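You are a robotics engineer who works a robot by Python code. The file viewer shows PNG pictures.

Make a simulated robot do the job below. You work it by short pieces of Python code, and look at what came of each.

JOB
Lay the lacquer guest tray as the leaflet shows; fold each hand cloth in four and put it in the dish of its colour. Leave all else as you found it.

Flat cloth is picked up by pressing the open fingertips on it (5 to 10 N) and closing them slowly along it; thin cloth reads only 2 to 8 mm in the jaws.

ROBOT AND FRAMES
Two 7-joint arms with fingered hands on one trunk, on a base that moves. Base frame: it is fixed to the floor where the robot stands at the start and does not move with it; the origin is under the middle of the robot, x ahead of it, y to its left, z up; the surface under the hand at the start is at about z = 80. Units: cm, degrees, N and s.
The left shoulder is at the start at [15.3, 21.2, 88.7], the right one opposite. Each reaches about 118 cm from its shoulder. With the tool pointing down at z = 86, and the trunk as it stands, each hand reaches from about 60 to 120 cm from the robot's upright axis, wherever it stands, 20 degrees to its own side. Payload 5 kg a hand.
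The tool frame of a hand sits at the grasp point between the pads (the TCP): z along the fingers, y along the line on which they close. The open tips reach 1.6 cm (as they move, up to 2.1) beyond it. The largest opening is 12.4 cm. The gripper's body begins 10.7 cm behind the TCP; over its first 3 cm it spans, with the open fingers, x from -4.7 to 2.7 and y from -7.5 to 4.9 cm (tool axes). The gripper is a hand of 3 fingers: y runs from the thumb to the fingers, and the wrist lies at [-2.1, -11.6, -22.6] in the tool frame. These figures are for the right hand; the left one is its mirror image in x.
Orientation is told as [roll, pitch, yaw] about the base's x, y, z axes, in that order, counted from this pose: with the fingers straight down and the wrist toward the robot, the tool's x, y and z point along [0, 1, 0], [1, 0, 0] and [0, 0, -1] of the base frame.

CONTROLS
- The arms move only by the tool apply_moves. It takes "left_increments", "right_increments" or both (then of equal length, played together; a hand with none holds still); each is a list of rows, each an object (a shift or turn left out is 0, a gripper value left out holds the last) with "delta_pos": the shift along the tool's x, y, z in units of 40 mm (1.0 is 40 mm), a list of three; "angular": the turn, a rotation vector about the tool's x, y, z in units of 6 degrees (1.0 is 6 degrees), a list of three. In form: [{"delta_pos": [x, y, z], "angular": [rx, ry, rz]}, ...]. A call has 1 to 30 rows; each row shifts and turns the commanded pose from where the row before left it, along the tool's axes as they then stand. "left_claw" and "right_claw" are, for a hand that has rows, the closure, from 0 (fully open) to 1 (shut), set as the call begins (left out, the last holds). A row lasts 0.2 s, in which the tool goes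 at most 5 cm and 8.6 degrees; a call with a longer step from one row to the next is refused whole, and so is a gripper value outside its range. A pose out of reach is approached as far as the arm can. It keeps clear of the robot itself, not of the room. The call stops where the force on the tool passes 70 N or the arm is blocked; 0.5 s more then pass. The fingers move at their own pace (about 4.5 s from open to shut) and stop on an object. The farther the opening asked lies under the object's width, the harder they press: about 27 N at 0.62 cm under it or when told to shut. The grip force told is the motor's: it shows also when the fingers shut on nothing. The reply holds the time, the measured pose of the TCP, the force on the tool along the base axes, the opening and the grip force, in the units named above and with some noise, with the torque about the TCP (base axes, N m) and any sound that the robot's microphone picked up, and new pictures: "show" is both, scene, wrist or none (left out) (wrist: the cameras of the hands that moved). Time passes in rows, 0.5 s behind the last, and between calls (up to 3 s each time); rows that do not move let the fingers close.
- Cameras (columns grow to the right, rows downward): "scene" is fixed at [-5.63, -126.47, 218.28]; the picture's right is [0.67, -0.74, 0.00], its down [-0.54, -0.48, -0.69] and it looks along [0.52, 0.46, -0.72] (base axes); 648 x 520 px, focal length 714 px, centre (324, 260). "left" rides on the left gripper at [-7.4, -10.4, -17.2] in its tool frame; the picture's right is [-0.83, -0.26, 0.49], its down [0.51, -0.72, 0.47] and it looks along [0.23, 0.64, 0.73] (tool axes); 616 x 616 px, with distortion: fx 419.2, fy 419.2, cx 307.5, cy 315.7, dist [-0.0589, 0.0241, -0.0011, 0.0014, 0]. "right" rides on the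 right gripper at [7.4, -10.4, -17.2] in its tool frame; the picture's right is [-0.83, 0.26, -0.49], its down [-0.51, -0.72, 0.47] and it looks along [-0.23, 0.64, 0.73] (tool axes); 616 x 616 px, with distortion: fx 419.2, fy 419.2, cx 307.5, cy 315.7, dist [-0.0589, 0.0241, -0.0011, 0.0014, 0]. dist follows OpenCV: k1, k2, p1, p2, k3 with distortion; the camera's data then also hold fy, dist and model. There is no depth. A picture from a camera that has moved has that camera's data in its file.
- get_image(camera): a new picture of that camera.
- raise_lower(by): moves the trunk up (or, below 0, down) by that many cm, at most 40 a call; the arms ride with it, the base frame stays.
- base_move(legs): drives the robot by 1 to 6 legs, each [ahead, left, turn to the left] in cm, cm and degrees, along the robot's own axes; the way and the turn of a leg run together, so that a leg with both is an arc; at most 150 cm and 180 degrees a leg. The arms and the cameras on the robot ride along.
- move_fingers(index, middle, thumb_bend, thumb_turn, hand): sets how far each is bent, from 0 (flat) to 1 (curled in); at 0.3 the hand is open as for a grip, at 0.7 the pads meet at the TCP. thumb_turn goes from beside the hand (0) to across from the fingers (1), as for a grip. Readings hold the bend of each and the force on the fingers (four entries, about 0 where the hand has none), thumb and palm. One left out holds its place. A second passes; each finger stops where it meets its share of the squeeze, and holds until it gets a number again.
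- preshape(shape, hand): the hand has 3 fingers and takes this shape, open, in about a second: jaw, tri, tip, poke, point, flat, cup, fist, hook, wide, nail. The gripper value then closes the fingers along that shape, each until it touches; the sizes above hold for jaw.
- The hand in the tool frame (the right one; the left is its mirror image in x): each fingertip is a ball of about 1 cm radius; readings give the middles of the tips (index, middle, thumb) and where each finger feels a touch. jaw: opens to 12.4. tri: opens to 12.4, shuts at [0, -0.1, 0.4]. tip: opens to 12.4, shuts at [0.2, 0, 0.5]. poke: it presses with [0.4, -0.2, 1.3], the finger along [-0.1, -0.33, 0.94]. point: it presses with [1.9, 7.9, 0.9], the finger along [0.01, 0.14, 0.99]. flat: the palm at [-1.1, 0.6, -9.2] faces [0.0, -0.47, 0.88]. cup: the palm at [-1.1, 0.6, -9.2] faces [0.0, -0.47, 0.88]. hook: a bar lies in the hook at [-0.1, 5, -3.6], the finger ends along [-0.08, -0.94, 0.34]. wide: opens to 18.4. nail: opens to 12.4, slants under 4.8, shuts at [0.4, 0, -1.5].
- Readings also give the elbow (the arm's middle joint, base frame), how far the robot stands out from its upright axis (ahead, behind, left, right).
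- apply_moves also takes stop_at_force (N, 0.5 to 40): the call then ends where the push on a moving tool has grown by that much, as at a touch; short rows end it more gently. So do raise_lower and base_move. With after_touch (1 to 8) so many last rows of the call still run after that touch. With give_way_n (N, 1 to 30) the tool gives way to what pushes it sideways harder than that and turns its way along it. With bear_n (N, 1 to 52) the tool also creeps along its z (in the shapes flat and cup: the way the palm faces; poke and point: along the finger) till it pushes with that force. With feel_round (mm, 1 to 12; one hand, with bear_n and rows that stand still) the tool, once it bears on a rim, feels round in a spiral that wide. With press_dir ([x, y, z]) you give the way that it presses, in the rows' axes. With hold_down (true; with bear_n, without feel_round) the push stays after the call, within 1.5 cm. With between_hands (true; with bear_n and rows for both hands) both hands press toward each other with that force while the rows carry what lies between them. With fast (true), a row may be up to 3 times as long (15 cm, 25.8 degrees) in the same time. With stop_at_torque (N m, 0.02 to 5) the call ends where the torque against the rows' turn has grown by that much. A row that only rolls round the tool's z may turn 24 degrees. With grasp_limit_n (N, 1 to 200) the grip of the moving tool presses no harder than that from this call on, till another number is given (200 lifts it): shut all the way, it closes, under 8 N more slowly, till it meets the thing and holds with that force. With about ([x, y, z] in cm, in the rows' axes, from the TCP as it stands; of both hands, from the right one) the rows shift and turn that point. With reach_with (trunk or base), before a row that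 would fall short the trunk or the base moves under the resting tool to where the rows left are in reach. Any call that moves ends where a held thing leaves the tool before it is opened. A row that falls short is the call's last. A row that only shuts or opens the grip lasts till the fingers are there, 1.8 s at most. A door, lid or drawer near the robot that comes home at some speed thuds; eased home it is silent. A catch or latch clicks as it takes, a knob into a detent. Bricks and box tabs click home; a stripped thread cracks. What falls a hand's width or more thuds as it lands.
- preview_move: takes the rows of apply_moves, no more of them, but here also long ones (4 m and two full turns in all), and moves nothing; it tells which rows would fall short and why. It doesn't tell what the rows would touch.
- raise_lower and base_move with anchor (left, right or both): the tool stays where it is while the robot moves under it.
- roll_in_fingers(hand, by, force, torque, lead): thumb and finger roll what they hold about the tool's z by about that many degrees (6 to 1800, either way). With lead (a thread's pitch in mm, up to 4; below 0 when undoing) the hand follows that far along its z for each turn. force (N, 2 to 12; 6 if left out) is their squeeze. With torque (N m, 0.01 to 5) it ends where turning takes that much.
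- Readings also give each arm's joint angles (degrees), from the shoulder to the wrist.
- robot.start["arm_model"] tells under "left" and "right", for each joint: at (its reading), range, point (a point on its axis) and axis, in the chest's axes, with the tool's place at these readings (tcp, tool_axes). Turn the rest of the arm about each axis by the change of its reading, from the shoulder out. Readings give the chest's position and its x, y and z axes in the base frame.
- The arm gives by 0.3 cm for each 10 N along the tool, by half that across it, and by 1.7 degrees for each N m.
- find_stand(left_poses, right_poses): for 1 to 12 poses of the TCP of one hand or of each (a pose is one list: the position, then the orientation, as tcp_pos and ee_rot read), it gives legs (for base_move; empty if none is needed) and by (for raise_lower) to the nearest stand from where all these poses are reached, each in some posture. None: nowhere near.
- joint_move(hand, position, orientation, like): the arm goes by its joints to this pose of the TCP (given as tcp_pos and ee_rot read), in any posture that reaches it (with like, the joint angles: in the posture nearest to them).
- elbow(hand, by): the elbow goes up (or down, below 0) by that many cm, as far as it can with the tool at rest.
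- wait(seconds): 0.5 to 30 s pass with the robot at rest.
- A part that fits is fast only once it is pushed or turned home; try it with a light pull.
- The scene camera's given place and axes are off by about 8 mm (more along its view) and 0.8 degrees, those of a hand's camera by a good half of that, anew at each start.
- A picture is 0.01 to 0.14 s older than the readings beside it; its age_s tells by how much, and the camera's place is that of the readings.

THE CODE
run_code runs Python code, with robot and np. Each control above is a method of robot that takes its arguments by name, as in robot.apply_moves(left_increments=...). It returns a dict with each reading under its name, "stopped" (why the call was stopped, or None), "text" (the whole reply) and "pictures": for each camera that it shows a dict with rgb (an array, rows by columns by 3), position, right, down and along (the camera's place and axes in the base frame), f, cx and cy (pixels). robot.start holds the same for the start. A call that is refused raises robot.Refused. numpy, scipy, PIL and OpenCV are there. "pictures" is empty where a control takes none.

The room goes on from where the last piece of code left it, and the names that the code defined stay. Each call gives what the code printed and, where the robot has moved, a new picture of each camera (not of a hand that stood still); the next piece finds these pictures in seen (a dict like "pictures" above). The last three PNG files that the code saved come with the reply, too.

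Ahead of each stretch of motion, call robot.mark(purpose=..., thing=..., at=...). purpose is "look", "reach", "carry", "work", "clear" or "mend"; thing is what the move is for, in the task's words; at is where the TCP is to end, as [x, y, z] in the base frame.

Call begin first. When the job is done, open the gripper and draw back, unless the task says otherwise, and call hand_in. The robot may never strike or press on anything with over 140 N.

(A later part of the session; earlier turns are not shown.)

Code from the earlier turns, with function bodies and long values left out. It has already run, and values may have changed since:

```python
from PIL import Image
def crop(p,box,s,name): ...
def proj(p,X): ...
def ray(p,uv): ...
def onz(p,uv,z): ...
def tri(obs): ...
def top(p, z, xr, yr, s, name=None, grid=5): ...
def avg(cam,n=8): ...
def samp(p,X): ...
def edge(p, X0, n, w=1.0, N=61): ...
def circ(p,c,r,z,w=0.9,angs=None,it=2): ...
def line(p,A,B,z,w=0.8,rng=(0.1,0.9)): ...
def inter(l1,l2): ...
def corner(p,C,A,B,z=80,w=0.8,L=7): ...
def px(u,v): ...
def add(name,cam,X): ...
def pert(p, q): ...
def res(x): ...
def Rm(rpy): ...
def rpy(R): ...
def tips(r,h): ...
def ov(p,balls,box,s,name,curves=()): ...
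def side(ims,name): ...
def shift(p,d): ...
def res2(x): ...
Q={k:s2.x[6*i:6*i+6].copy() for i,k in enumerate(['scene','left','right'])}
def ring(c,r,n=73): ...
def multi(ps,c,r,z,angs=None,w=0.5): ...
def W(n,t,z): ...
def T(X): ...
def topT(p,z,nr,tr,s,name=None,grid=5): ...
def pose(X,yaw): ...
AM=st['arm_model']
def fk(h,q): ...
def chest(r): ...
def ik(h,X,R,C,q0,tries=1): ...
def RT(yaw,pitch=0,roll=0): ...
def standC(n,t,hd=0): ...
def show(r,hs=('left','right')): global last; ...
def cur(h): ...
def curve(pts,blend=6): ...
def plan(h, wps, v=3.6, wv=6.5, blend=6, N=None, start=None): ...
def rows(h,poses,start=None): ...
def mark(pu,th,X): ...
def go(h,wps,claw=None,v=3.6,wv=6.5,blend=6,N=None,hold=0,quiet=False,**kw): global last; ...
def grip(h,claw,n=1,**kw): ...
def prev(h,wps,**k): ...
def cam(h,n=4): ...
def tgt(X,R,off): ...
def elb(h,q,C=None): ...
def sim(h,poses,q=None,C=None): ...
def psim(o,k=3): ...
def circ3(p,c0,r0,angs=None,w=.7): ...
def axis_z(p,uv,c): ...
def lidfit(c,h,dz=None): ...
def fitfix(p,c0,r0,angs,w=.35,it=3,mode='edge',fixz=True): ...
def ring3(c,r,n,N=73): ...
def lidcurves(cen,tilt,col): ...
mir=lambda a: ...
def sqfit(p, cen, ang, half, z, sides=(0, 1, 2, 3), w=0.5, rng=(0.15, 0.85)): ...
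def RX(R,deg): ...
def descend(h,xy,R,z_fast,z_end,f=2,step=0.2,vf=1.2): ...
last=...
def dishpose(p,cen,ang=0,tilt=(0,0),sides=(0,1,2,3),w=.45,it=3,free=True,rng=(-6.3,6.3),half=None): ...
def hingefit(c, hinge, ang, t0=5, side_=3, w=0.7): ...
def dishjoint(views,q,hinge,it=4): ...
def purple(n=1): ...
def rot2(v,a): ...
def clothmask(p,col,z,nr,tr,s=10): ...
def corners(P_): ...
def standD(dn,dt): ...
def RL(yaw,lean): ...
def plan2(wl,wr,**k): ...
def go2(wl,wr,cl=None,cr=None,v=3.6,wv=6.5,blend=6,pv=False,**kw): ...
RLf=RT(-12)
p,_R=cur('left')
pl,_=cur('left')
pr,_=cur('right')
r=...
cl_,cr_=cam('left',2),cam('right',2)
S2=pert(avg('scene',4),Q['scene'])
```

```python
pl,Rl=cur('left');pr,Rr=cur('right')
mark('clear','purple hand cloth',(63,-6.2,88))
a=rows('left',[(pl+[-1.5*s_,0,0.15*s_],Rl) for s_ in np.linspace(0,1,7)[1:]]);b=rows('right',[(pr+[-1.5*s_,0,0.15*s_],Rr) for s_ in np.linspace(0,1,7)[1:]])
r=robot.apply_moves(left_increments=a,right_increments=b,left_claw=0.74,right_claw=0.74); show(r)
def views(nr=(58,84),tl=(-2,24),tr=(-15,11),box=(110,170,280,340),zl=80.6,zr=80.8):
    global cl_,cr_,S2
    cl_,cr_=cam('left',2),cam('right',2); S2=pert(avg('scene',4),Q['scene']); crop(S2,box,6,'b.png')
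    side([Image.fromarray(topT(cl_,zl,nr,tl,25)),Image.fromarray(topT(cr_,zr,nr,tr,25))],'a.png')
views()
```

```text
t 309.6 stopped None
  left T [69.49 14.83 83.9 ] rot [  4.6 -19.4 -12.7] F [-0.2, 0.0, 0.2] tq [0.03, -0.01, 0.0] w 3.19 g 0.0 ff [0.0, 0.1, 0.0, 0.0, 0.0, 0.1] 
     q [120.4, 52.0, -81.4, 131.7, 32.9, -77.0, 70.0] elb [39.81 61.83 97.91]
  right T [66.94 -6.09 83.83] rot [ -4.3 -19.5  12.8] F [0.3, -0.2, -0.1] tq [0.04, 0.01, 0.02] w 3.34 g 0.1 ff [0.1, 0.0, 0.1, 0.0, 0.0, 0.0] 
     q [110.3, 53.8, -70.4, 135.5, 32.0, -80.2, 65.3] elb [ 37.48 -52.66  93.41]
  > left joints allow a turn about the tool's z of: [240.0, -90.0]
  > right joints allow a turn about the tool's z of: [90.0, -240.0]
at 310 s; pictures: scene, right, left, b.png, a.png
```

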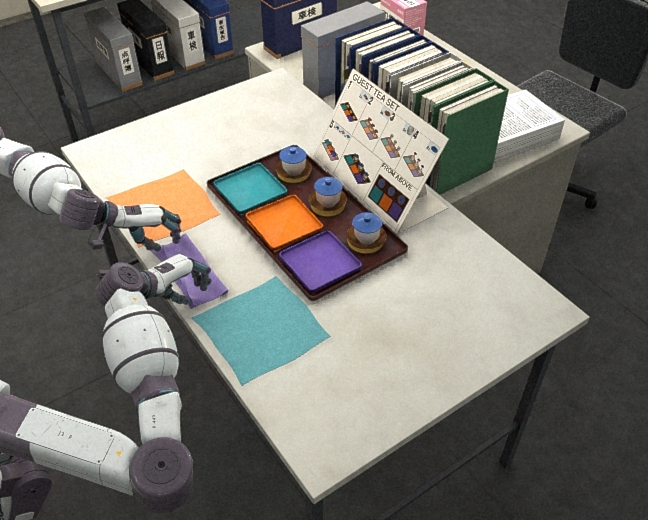

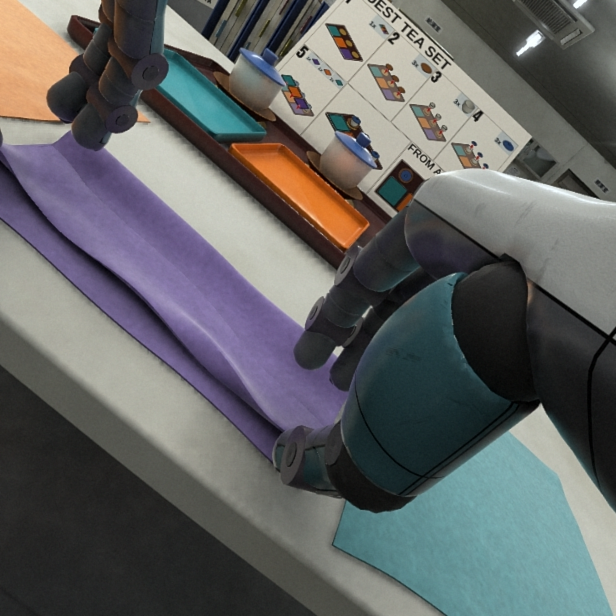

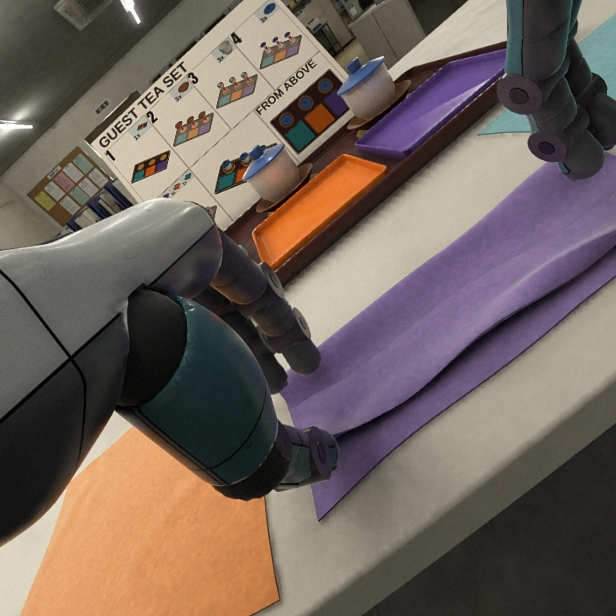

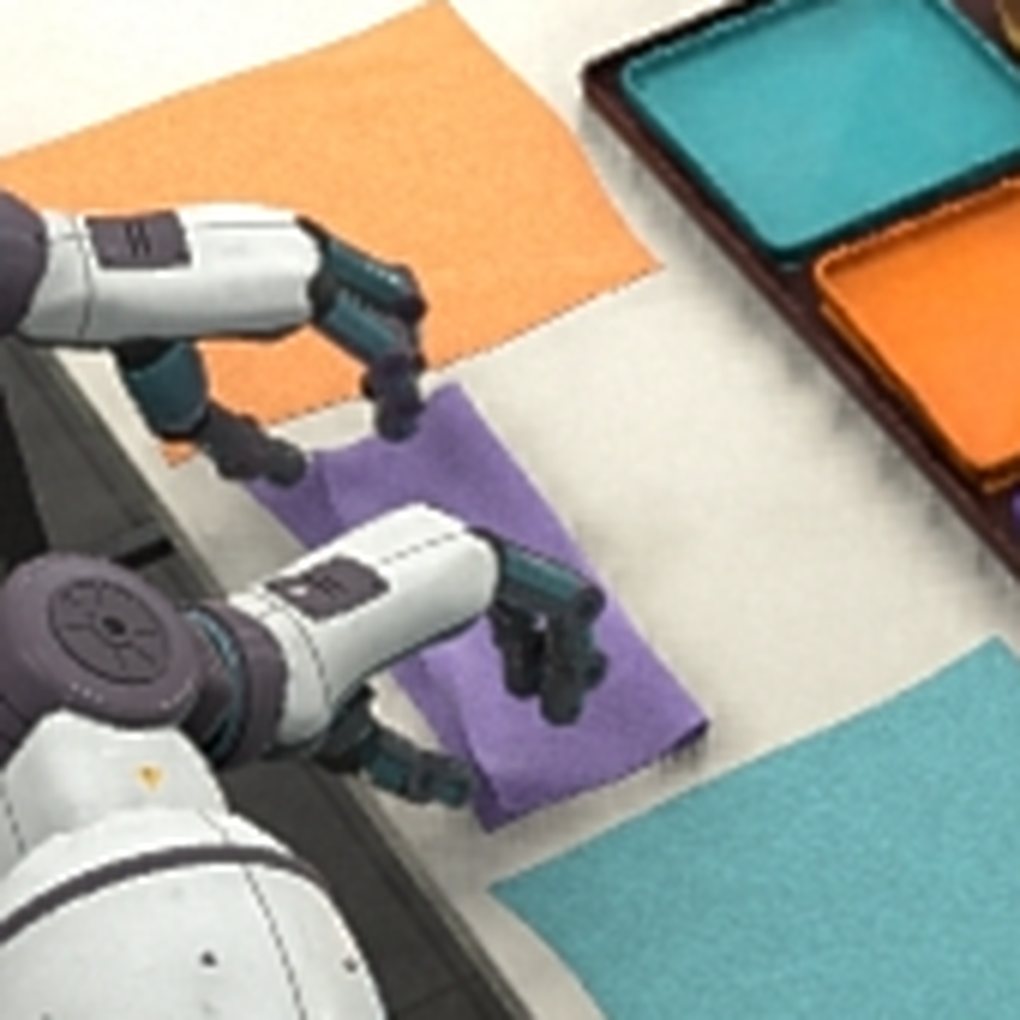

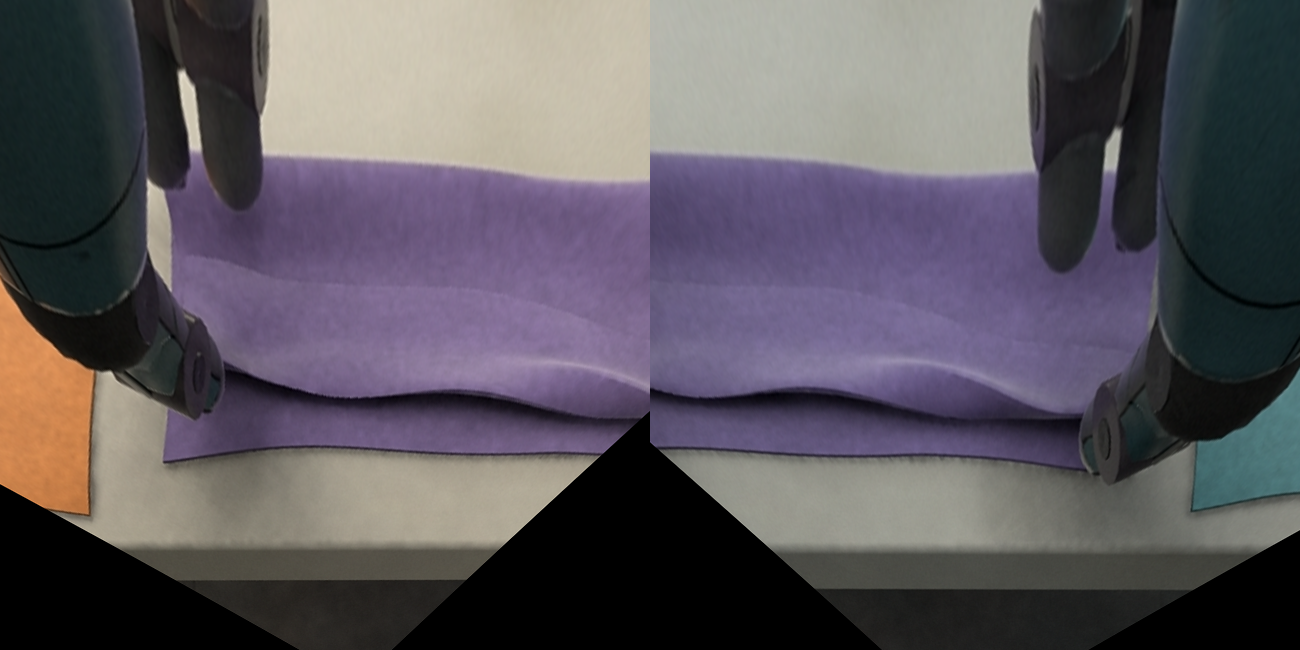

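```python
import inspect
views(nr=(56,84),tl=(-2,24),tr=(-15,11))
side([Image.fromarray(cl_['rgb']),Image.fromarray(cr_['rgb'])],'c.png')
print(cur('left'),cur('right'))
for h in('left','right'): print(h,[np.round(T(x),1) for x in tips(last,h)])
```

```text
(array([69.49, 14.83, 83.9 ]), array([[ 0.43,  0.84,  0.33],
       [ 0.9 , -0.43, -0.08],
       [ 0.08,  0.33, -0.94]])) (array([66.94, -6.09, 83.83]), array([[ 0.06,  0.94,  0.33],
       [ 1.  , -0.03, -0.09],
       [-0.07,  0.33, -0.94]]))
left [array([71.8, 13.5, 84.2]), array([72.4, 15.9, 84.4]), array([67.1, 15.3, 82.6])]
right [array([69.3, -4.7, 84.2]), array([69.8, -7.1, 84.4]), array([64.5, -6.7, 82.7])]
at 310 s; pictures: b.png, a.png, c.png
```

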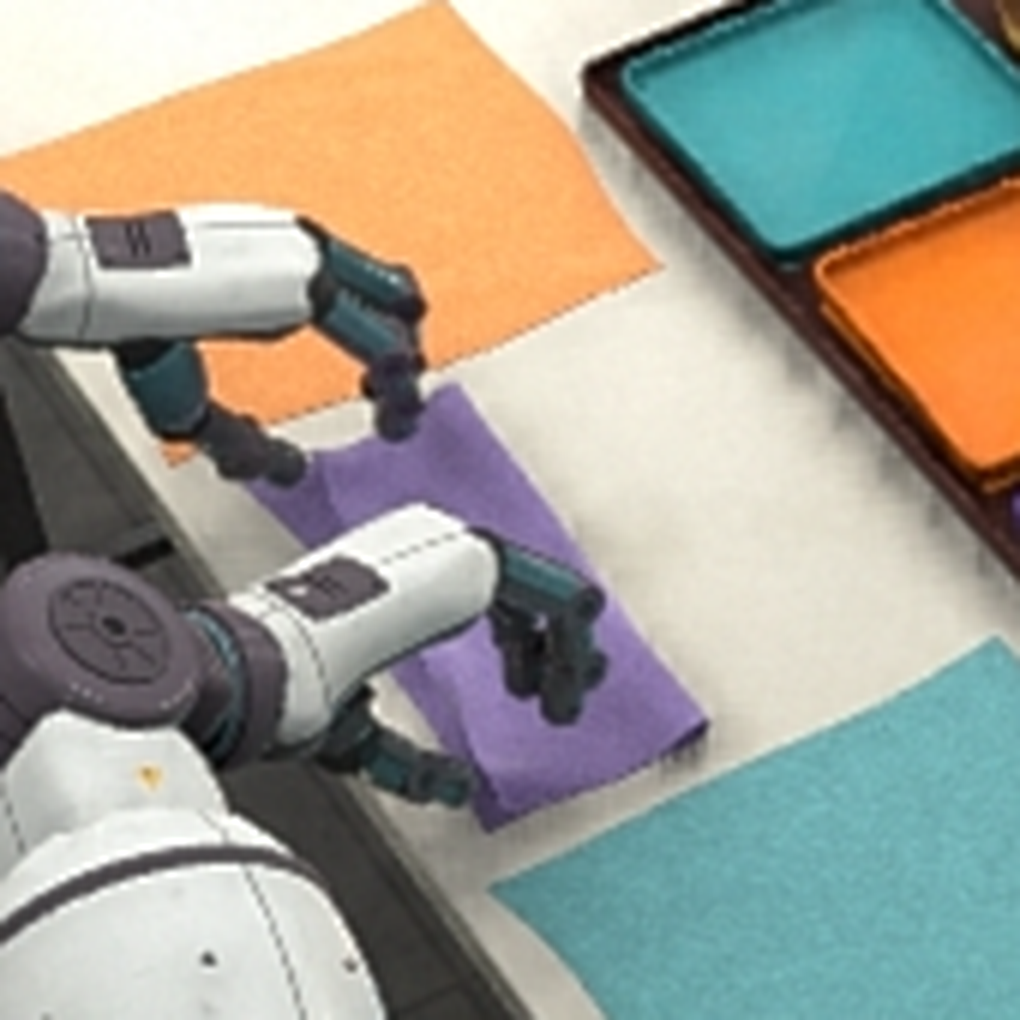

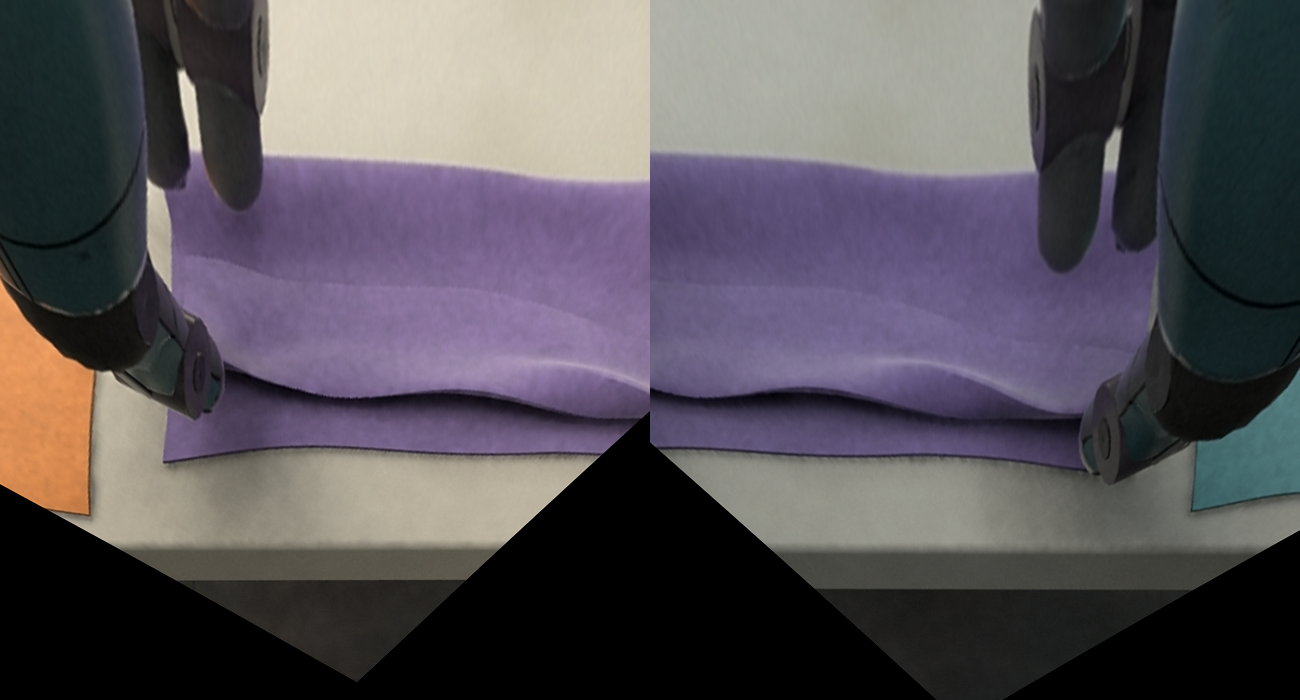

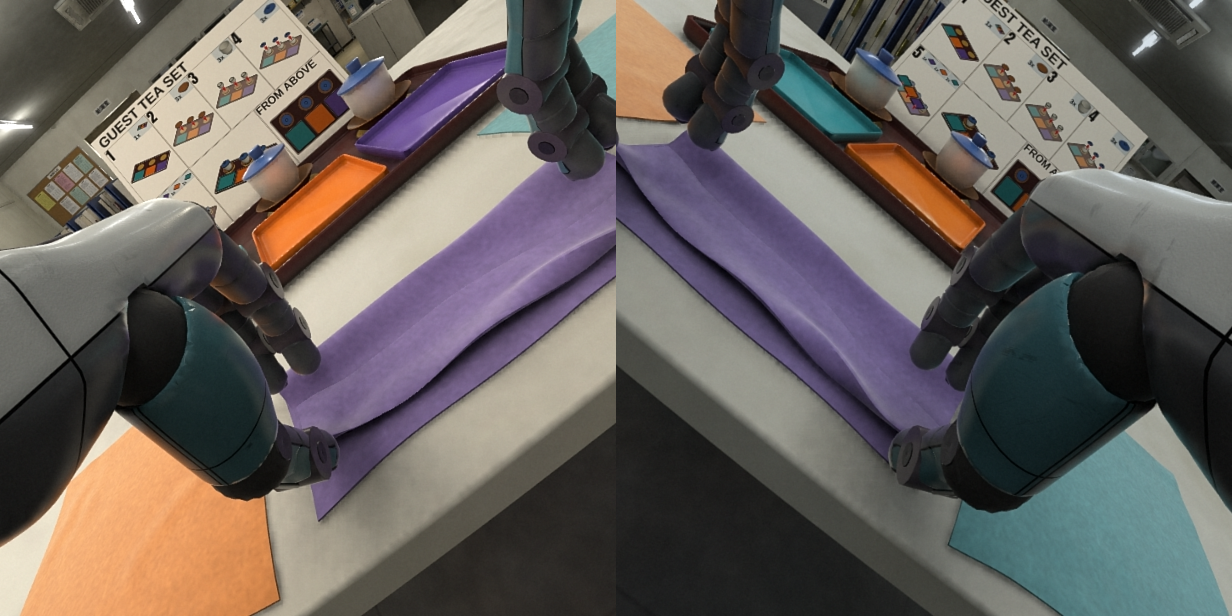

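```python
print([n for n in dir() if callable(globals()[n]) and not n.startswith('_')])
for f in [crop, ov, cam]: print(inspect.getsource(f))
crop(cl_,(250,370,400,530),6,'a.png'); crop(cr_,(0,90,150,240),6,'b.png'); crop(cr_,(220,380,370,530),6,'c.png')
```

```text
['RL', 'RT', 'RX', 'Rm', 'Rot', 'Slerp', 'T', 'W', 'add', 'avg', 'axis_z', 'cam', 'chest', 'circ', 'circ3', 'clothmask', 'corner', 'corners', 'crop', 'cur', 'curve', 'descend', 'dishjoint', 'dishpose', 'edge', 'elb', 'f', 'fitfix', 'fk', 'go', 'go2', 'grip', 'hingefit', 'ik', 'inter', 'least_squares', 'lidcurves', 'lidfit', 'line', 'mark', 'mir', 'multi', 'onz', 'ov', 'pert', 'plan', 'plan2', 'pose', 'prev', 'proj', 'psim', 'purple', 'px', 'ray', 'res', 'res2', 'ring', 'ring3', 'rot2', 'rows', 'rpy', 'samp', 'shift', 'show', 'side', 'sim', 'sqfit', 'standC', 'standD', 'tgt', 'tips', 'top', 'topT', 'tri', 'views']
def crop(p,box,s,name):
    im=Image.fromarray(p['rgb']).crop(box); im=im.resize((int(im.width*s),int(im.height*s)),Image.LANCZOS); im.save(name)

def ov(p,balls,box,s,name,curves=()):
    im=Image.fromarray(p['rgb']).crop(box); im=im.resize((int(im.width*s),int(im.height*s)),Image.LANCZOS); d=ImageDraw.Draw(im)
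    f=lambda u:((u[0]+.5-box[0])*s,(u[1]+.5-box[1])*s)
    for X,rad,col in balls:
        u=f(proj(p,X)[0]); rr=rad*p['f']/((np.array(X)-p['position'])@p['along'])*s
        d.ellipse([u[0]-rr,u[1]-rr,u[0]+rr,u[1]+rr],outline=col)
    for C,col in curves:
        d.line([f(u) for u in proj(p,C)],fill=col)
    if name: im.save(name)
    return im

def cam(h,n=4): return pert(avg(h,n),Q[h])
at 310 s; pictures: a.png, b.png, c.png
```

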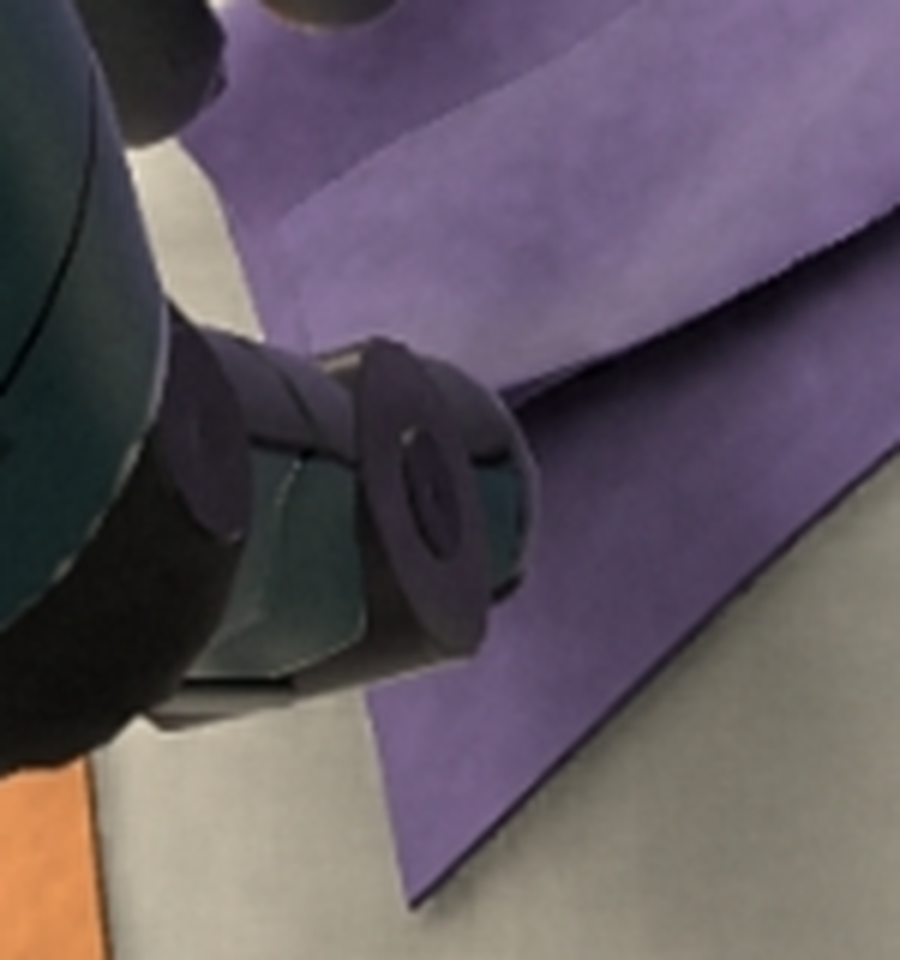

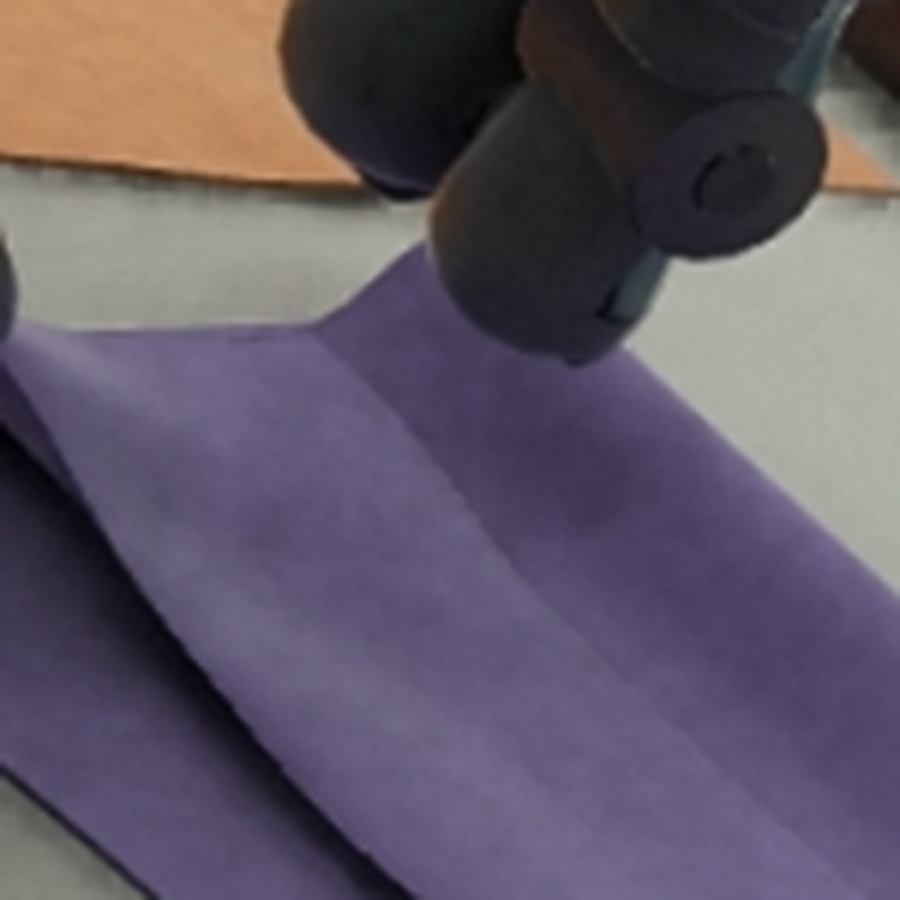

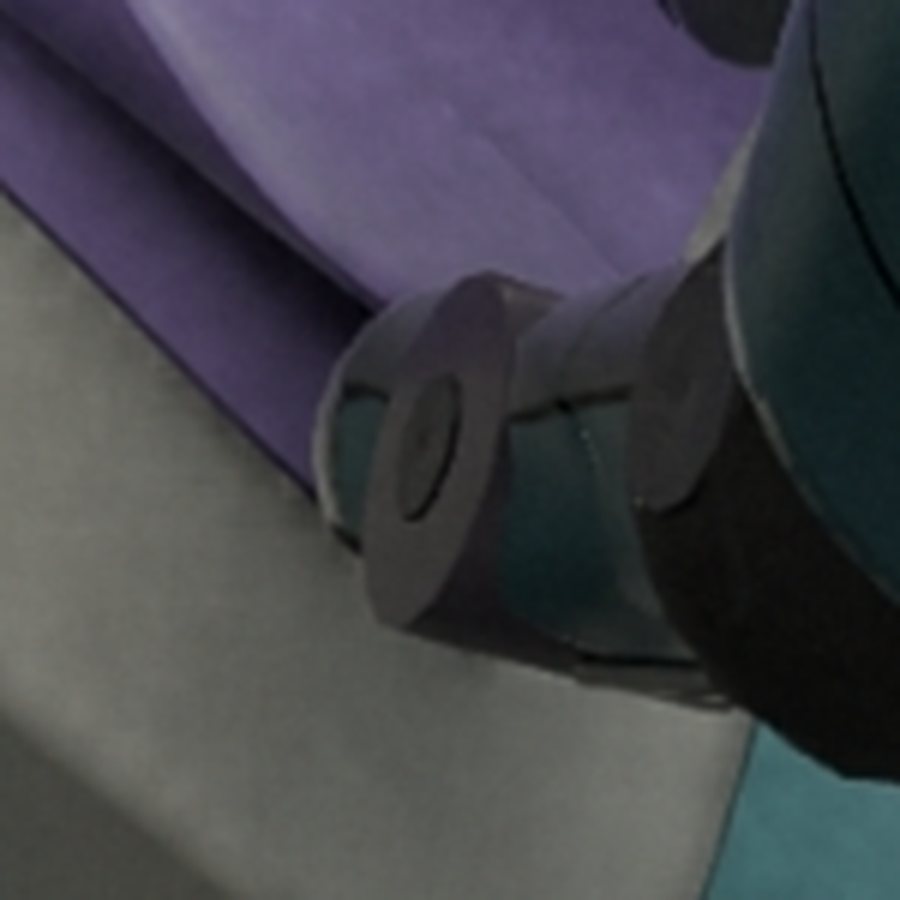

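```python
C=chest(last)
for h,X in(('right',(100.75,-14,83)),('left',(100.9,23.2,83)),('left',(101,5,83)),('right',(101,5,83))):
    for yaw,lean in((0,0),(0,10),(0,20),(30,0),(60,0),(90,0),(90,15)):
        y=yaw if h=='right' else -yaw
        o=sim(h,plan(h,[(np.array([80,X[1],90.]),RL(y,lean)),(np.array(X),RL(y,lean))]))
        print(h,X,y,lean,np.round(o[-1][1]),round(o[-1][2],2),o[-1][3])
print([ (j['range']) for j in robot.start['arm_model']['right']['joints']] if 'joints' in robot.start['arm_model']['right'] else robot.start['arm_model']['right'].keys())
```

```text
right (100.75, -14, 83) 0 0 [121.  29. -69.  65.  56. -71.  34.] 0.0 [ 50.8  -36.66  97.3 ]
right (100.75, -14, 83) 0 10 [118.  34. -69.  74.  47. -64.  42.] 0.02 [ 48.83 -39.87  95.4 ]
right (100.75, -14, 83) 0 20 [115.  37. -70.  82.  36. -58.  50.] 0.02 [ 46.99 -42.26  93.61]
right (100.75, -14, 83) 30 0 [122.  30. -69.  57.  79. -64.  -6.] 0.0 [ 50.83 -36.8   98.18]
right (100.75, -14, 83) 60 0 [125.  22. -69.  37.  99. -73. -50.] 0.01 [ 53.25 -31.2  100.22]
right (100.75, -14, 83) 90 0 [129.  12. -71.  14. 108. -89. -87.] 2.21 [ 55.27 -22.77 103.41]
right (100.75, -14, 83) 90 15 [126.  22. -71.  36. 108. -77. -85.] 0.01 [ 53.27 -31.18 100.6 ]
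left (100.9, 23.2, 83) 0 0 [126.  30. -79.  65.  62. -67.  37.] 0.0 [ 51.05  47.04 100.48]
left (100.9, 23.2, 83) 0 10 [124.  34. -79.  74.  52. -60.  46.] 0.0 [49.24 50.31 99.04]
left (100.9, 23.2, 83) 0 20 [121.  38. -80.  81.  39. -55.  56.] 0.02 [47.59 52.72 97.52]
left (100.9, 23.2, 83) -30 0 [126.  30. -79.  57.  85. -60.  -4.] 0.0 [ 51.02  47.13 100.86]
left (100.9, 23.2, 83) -60 0 [128.  22. -77.  37. 107. -71. -50.] 0.01 [ 53.38  41.33 101.73]
left (100.9, 23.2, 83) -90 0 [130.  12. -80.  15. 117. -87. -87.] 2.21 [ 55.33  32.88 103.66]
left (100.9, 23.2, 83) -90 15 [128.  22. -79.  36. 115. -74. -85.] 0.01 [ 53.42  41.24 102.04]
left (101, 5, 83) 0 0 [126.  14. -79.  58.  56. -70.  46.] 0.0 [ 55.04  34.61 100.56]
left (101, 5, 83) 0 10 [124.  18. -80.  68.  45. -66.  55.] 0.0 [54.22 38.03 98.98]
left (101, 5, 83) 0 20 [122.  21. -81.  76.  33. -63.  64.] 0.02 [53.38 40.49 97.34]
left (101, 5, 83) -30 0 [127.  16. -79.  54.  77. -60.   8.] 0.0 [ 54.77  36.09 100.82]
left (101, 5, 83) -60 0 [127.  10. -77.  35. 101. -66. -39.] 0.01 [ 55.55  31.11 101.68]
left (101, 5, 83) -90 0 [130.   2. -81.  16. 117. -80. -77.] 2.31 [ 55.74  24.34 103.47]
left (101, 5, 83) -90 15 [128.  10. -79.  35. 110. -69. -76.] 0.01 [ 55.54  31.23 102.01]
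right (101, 5, 83) 0 0 [122.  13. -71.  58.  50. -74.  43.] 0.0 [ 54.91 -23.79  97.77]
right (101, 5, 83) 0 10 [120.  17. -71.  68.  40. -69.  51.] 0.0 [ 53.97 -27.13  95.64]
right (101, 5, 83) 0 20 [117.  20. -72.  76.  29. -66.  59.] 0.02 [ 52.97 -29.59  93.63]
right (101, 5, 83) 30 0 [123.  15. -70.  54.  70. -64.   6.] 0.0 [ 54.68 -25.31  98.3 ]
right (101, 5, 83) 60 0 [125.   9. -69.  35.  93. -69. -39.] 0.01 [ 55.5  -20.57 100.33]
right (101, 5, 83) 90 0 [129.   1. -71.  14. 107. -82. -78.] 2.36 [ 55.67 -13.2  103.26]
right (101, 5, 83) 90 15 [126.  10. -72.  35. 103. -71. -75.] 0.01 [ 55.5  -20.77 100.73]
dict_keys(['at', 'range', 'point', 'axis', 'slides', 'tcp', 'tool_axes'])
at 310 s; pictures: none, as the robot has not moved
```

```python
print(AM['right']['range'])
def vcam(h,X,R):
    s=1 if h=='right' else -1
    p=dict(cr_ if h=='right' else cl_)
    p['position']=W(*X)+R@np.array([7.4*s,-10.4,-17.2])
    p['right']=R@np.array([-0.83,0.26*s,-0.49*s]); p['down']=R@np.array([-0.51*s,-0.72,0.47]); p['along']=R@np.array([-0.23*s,0.64,0.73])
    return p
pts=[W(65.5,17.3,80.3),W(77.5,17.3,80.3),W(65.5,4.5,80.3),W(77.5,4.5,80.3),W(65.5,-8,80.3),W(77.5,-8,80.3)]
for h,X,R in(('left',(84,41,89),RLf),('left',(72,38,92),RT(-30)),('left',(72,36,92),RT(-45)),('right',(71.5,13.5,88),RT(90))):
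    print(h,X,np.round(proj(vcam(h,X,R),np.array(pts))).tolist())
wl=[(np.array([67.4,14.9,84.2]),None),(np.array([67.0,16.5,89.]),RL(-14,12)),(np.array([72,38,92.]),RT(-30))]
wr=[(np.array([65.2,-6.1,84.2]),None),(np.array([65.5,-5,89.]),RL(18,10)),(np.array([71.5,13.0,88.]),RT(90))]
psim(sim('left',plan('left',wl)),2); psim(sim('right',plan('right',wr)),2)
a,b=plan2(wl,wr,blend=3); print(len(a),robot.preview_move(left_increments=a,right_increments=b)['text'])
```

```text
[[-66.0, 170.0], [-23.0, 147.0], [-147.0, 147.0], [2.0, 144.0], [-164.0, 164.0], [-115.0, 115.0], [-172.0, 172.0]]
left (84, 41, 89) [[1733.0, 512.0], [790.0, 256.0], [5750.0, -262.0], [1109.0, 50.0], [27051.0, -6396.0], [2026.0, -449.0]]
left (72, 38, 92) [[629.0, 251.0], [470.0, 214.0], [715.0, 112.0], [545.0, 106.0], [802.0, -17.0], [611.0, 11.0]]
left (72, 36, 92) [[546.0, 243.0], [402.0, 237.0], [580.0, 120.0], [443.0, 135.0], [606.0, 24.0], [477.0, 53.0]]
right (71.5, 13.5, 88) [[196.0, 349.0], [343.0, 430.0], [84.0, 554.0], [295.0, 637.0], [-329.0, 1251.0], [181.0, 1174.0]]
   [68.36 14.91 84.17] [121.  52. -81. 133.  33. -78.  71.] 0.01 [39.53 62.06 98.04]
   [67.43 18.   88.72] [126.  56. -77. 131.  52. -77.  62.] 0.02 [ 37.44  64.05 101.57]
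   [68.91 24.7  90.14] [128.  63. -76. 125.  64. -69.  45.] 0.01 [ 32.5   67.46 102.47]
   [70.49 31.49 91.09] [128.  68. -75. 117.  77. -66.  27.] 0.0 [ 29.19  69.27 102.91]
   [71.8  37.15 91.88] [129.  69. -74. 110.  87. -68.  12.] 0.0 [ 27.89  69.89 103.13]
   [72. 38. 92.] [129.  70. -74. 108.  89. -68.  10.] 0.0 [ 27.8   69.93 103.15]
   [65.89 -6.05 84.24] [111.  54. -70. 137.  32. -81.  66.] 0.02 [ 37.31 -52.81  93.59]
   [65.73 -4.33 88.06] [117.  51. -67. 132.  50. -83.  58.] 0.0 [ 39.95 -51.16  96.65]
   [66.74 -1.27 88.71] [118.  48. -67. 127.  58. -77.  47.] 0.0 [ 41.65 -49.61  97.16]
   [67.7   1.61 88.63] [119.  46. -67. 122.  66. -72.  33.] 0.0 [ 43.17 -48.    97.17]
   [68.66  4.49 88.47] [119.  42. -68. 116.  74. -69.  18.] 0.0 [ 45.09 -45.73  97.11]
   [69.62  7.36 88.31] [120.  38. -68. 109.  83. -68.   3.] 0.0 [ 47.29 -42.71  96.99]
   [70.58 10.24 88.15] [120.  32. -68. 101.  92. -71. -12.] 0.0 [ 49.59 -38.9   96.84]
   [71.38 12.64 88.02] [120.  27. -67.  94.  98. -75. -24.] 0.0 [ 51.44 -35.14  96.81]
   [71.5 13.  88. ] [120.  27. -67.  93.  99. -75. -26.] 0.02 [ 51.69 -34.54  96.81]
16 every row is in reach
left fingertips at the last pose, as now bent (base frame): [[80.5, 16.2, 91.4], [82.2, 17.9, 91.4], [77.3, 20.5, 91.5]]
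right fingertips at the last pose, as now bent (base frame): [[72.2, -2.7, 87.5], [74.5, -3.3, 87.5], [71.7, -8.1, 87.7]]
at 310 s; pictures: scene
```

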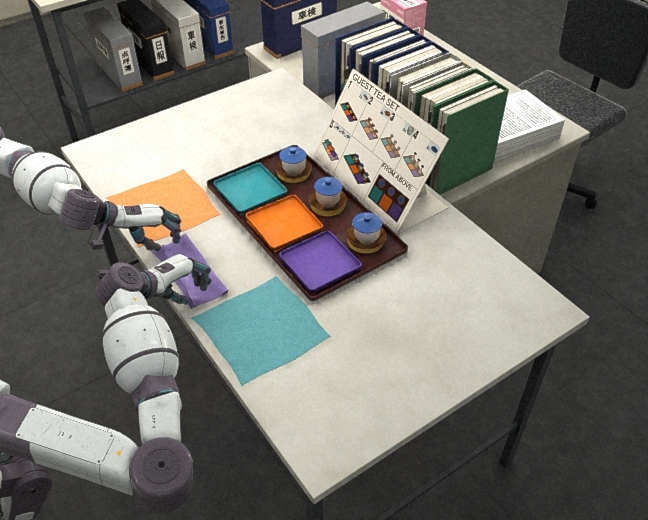

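```python
def seq(h,segs,start=None):
    # segs: list of (wps, dict(plan kwargs)); joined without a stop in between
    out=[]; st=start or cur(h)
    for wps,k in segs:
        ps=plan(h,wps,start=st,**k); out+=ps; st=ps[-1]
    return out
L0,RL0=cur('left'); R0,RR0=cur('right')
pre_l=[(L0+np.array([-d,0,z]),RL0) for d,z in((0.4,0),(1.0,0.1),(1.6,0.3),(2.1,0.8))]
pre_r=[(R0+np.array([-d,0,z]),RR0) for d,z in((0.3,0),(0.8,0.1),(1.3,0.3),(1.7,0.8))]
wl=[(np.array([67.0,16.0,89.]),RL(-14,12)),(np.array([72,37,92.]),RT(-48))]
wr=[(np.array([65.5,-5,89.]),RL(18,10)),(np.array([71.5,12.0,88.]),RT(90))]
N=max(len(plan('left',wl,start=pre_l[-1],blend=3)),len(plan('right',wr,start=pre_r[-1],blend=3)))
a=rows('left',pre_l+plan('left',wl,start=pre_l[-1],blend=3,N=N)); b=rows('right',pre_r+plan('right',wr,start=pre_r[-1],blend=3,N=N))
print(len(a),robot.preview_move(left_increments=a,right_increments=b)['text'].split('\n')[0])
mark('reach','purple hand cloth (left end, for the second fold)',(71.5,12,88))
r=robot.apply_moves(left_increments=a,right_increments=b,left_claw=0.6,right_claw=0.6); show(r)
views(nr=(58,84),tl=(-12,22),tr=(-4,22))
side([Image.fromarray(cl_['rgb']),Image.fromarray(cr_['rgb'])],'c.png')
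```

```text
19 every row is in reach
t 313.8 stopped None
  left T [71.97 37.01 91.94] rot [ -0.1  -0.4 -48.2] F [-0.1, 0.3, 0.0] tq [-0.04, -0.03, 0.01] w 4.69 g 0.0 ff [0.0, 0.0, 0.0, 0.0, 0.1, 0.1] 
     q [126.9, 67.6, -72.3, 103.3, 100.8, -68.8, -12.6] elb [ 29.3   69.23 102.59]
  right T [71.51 11.99 88.  ] rot [ 0.   0.1 89.9] F [0.1, -0.2, 0.1] tq [0.01, 0.02, 0.0] w 4.88 g 0.0 ff [0.1, 0.0, 0.1, 0.0, 0.0, 0.0] 
     q [120.0, 27.6, -67.0, 93.5, 98.8, -75.7, -26.2] elb [ 51.35 -35.29  96.7 ]
  > left joints allow a turn about the tool's z of: [160.0, -180.0]
  > right joints allow a turn about the tool's z of: [220.0, -140.0]
at 314 s; pictures: scene, right, left, b.png, a.png, c.png
```

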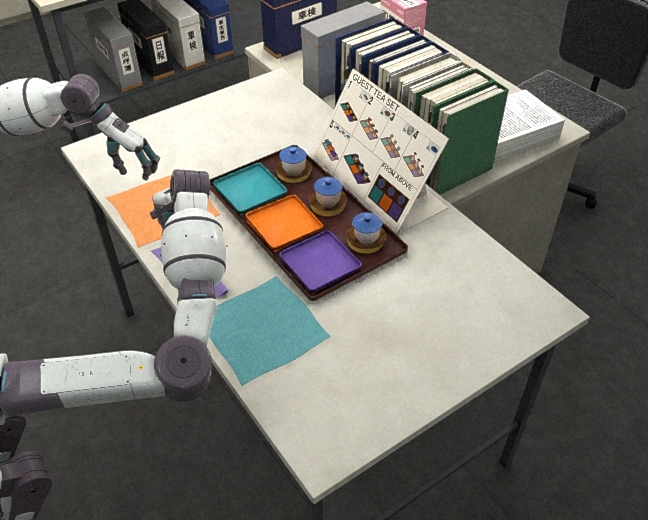

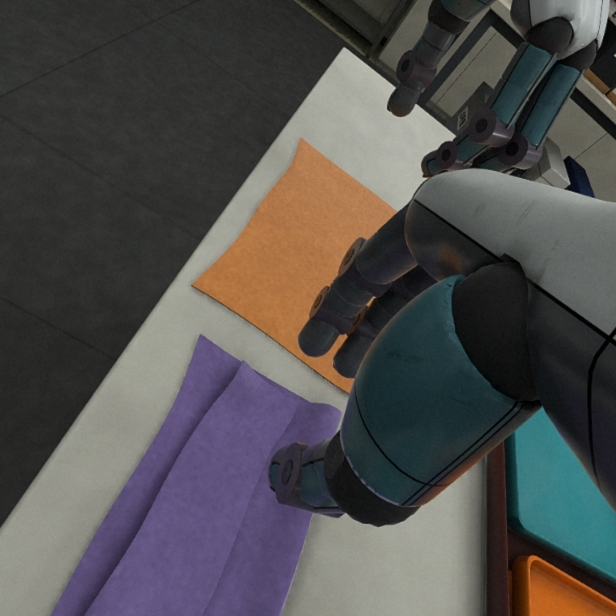

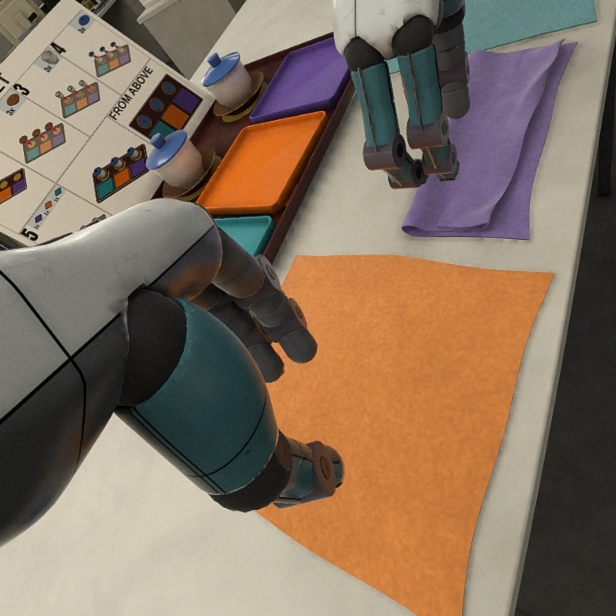

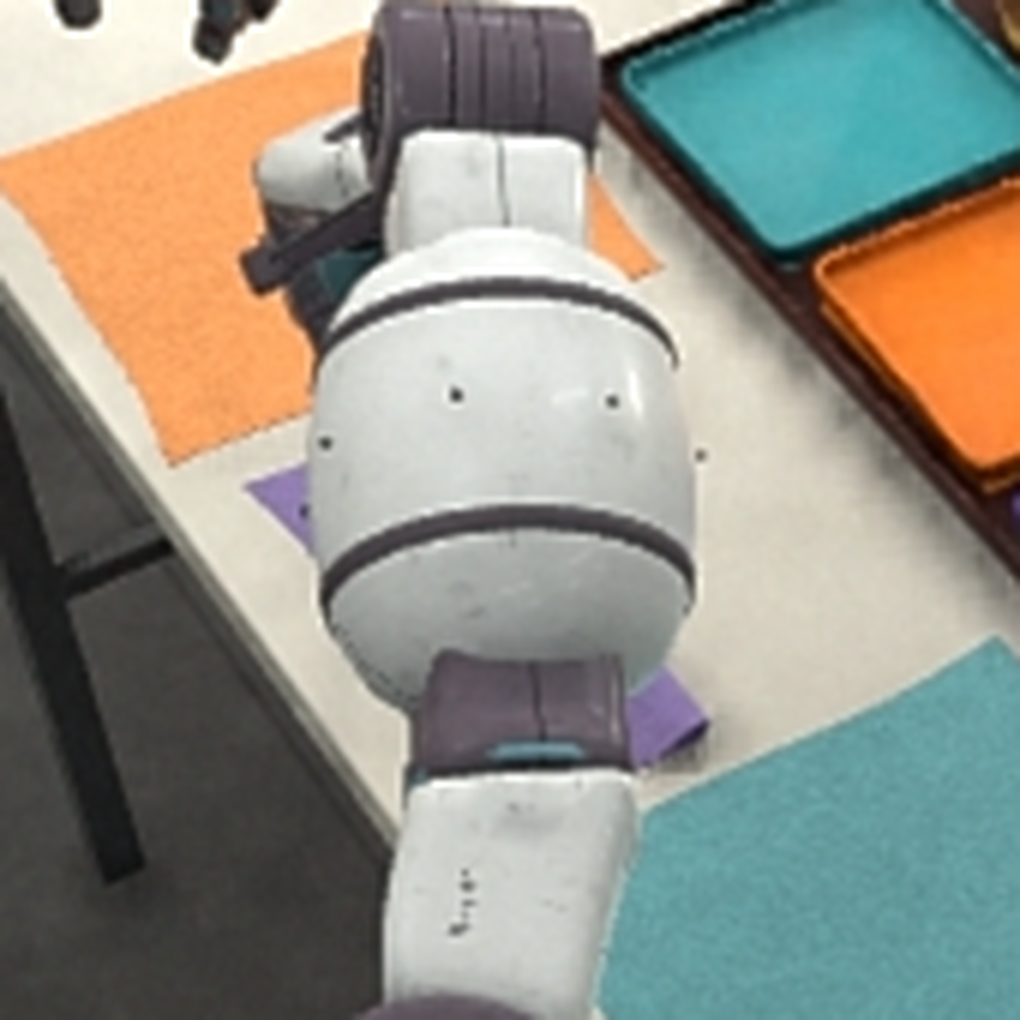

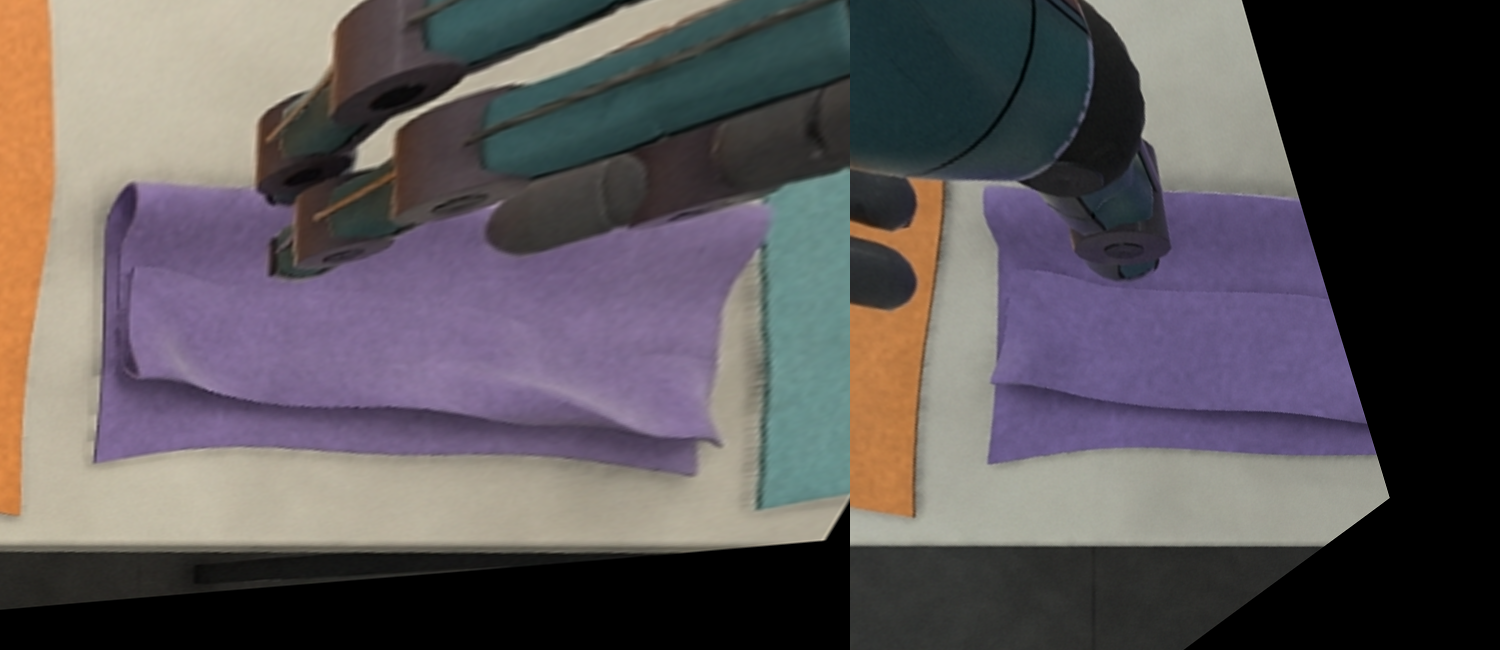

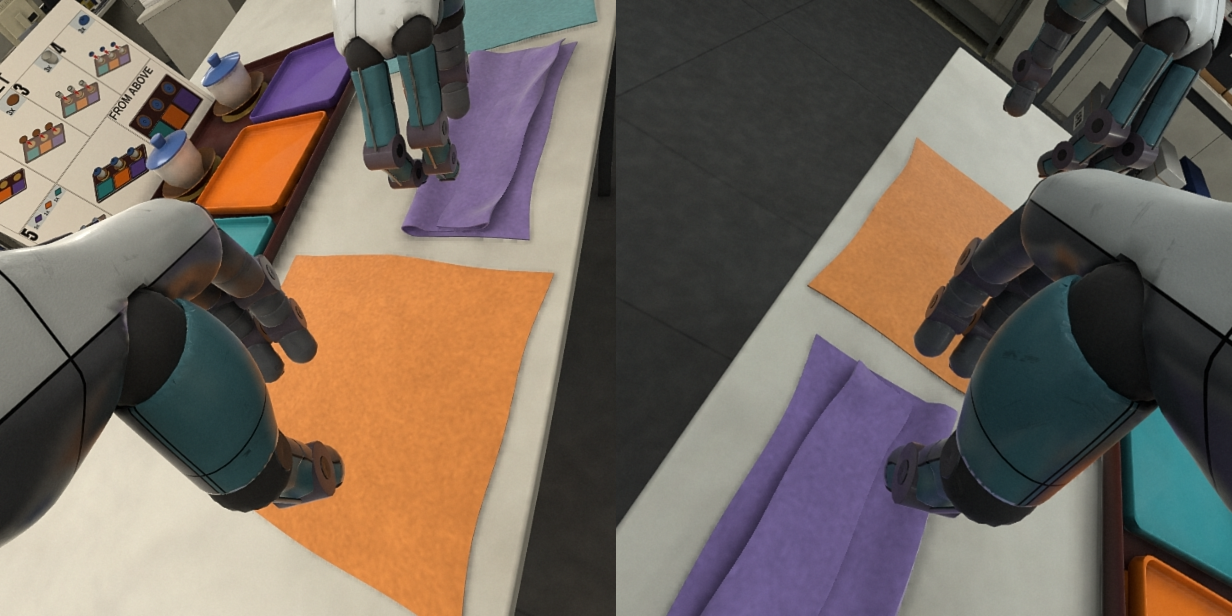

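```python
cl_=cam('left',6); cr_=cam('right',6)
crop(cl_,(390,150,550,260),8,'a.png'); crop(cr_,(170,320,360,480),6,'b.png'); crop(cl_,(450,20,600,150),8,'c.png')
```

```text
at 314 s; pictures: a.png, b.png, c.png
```

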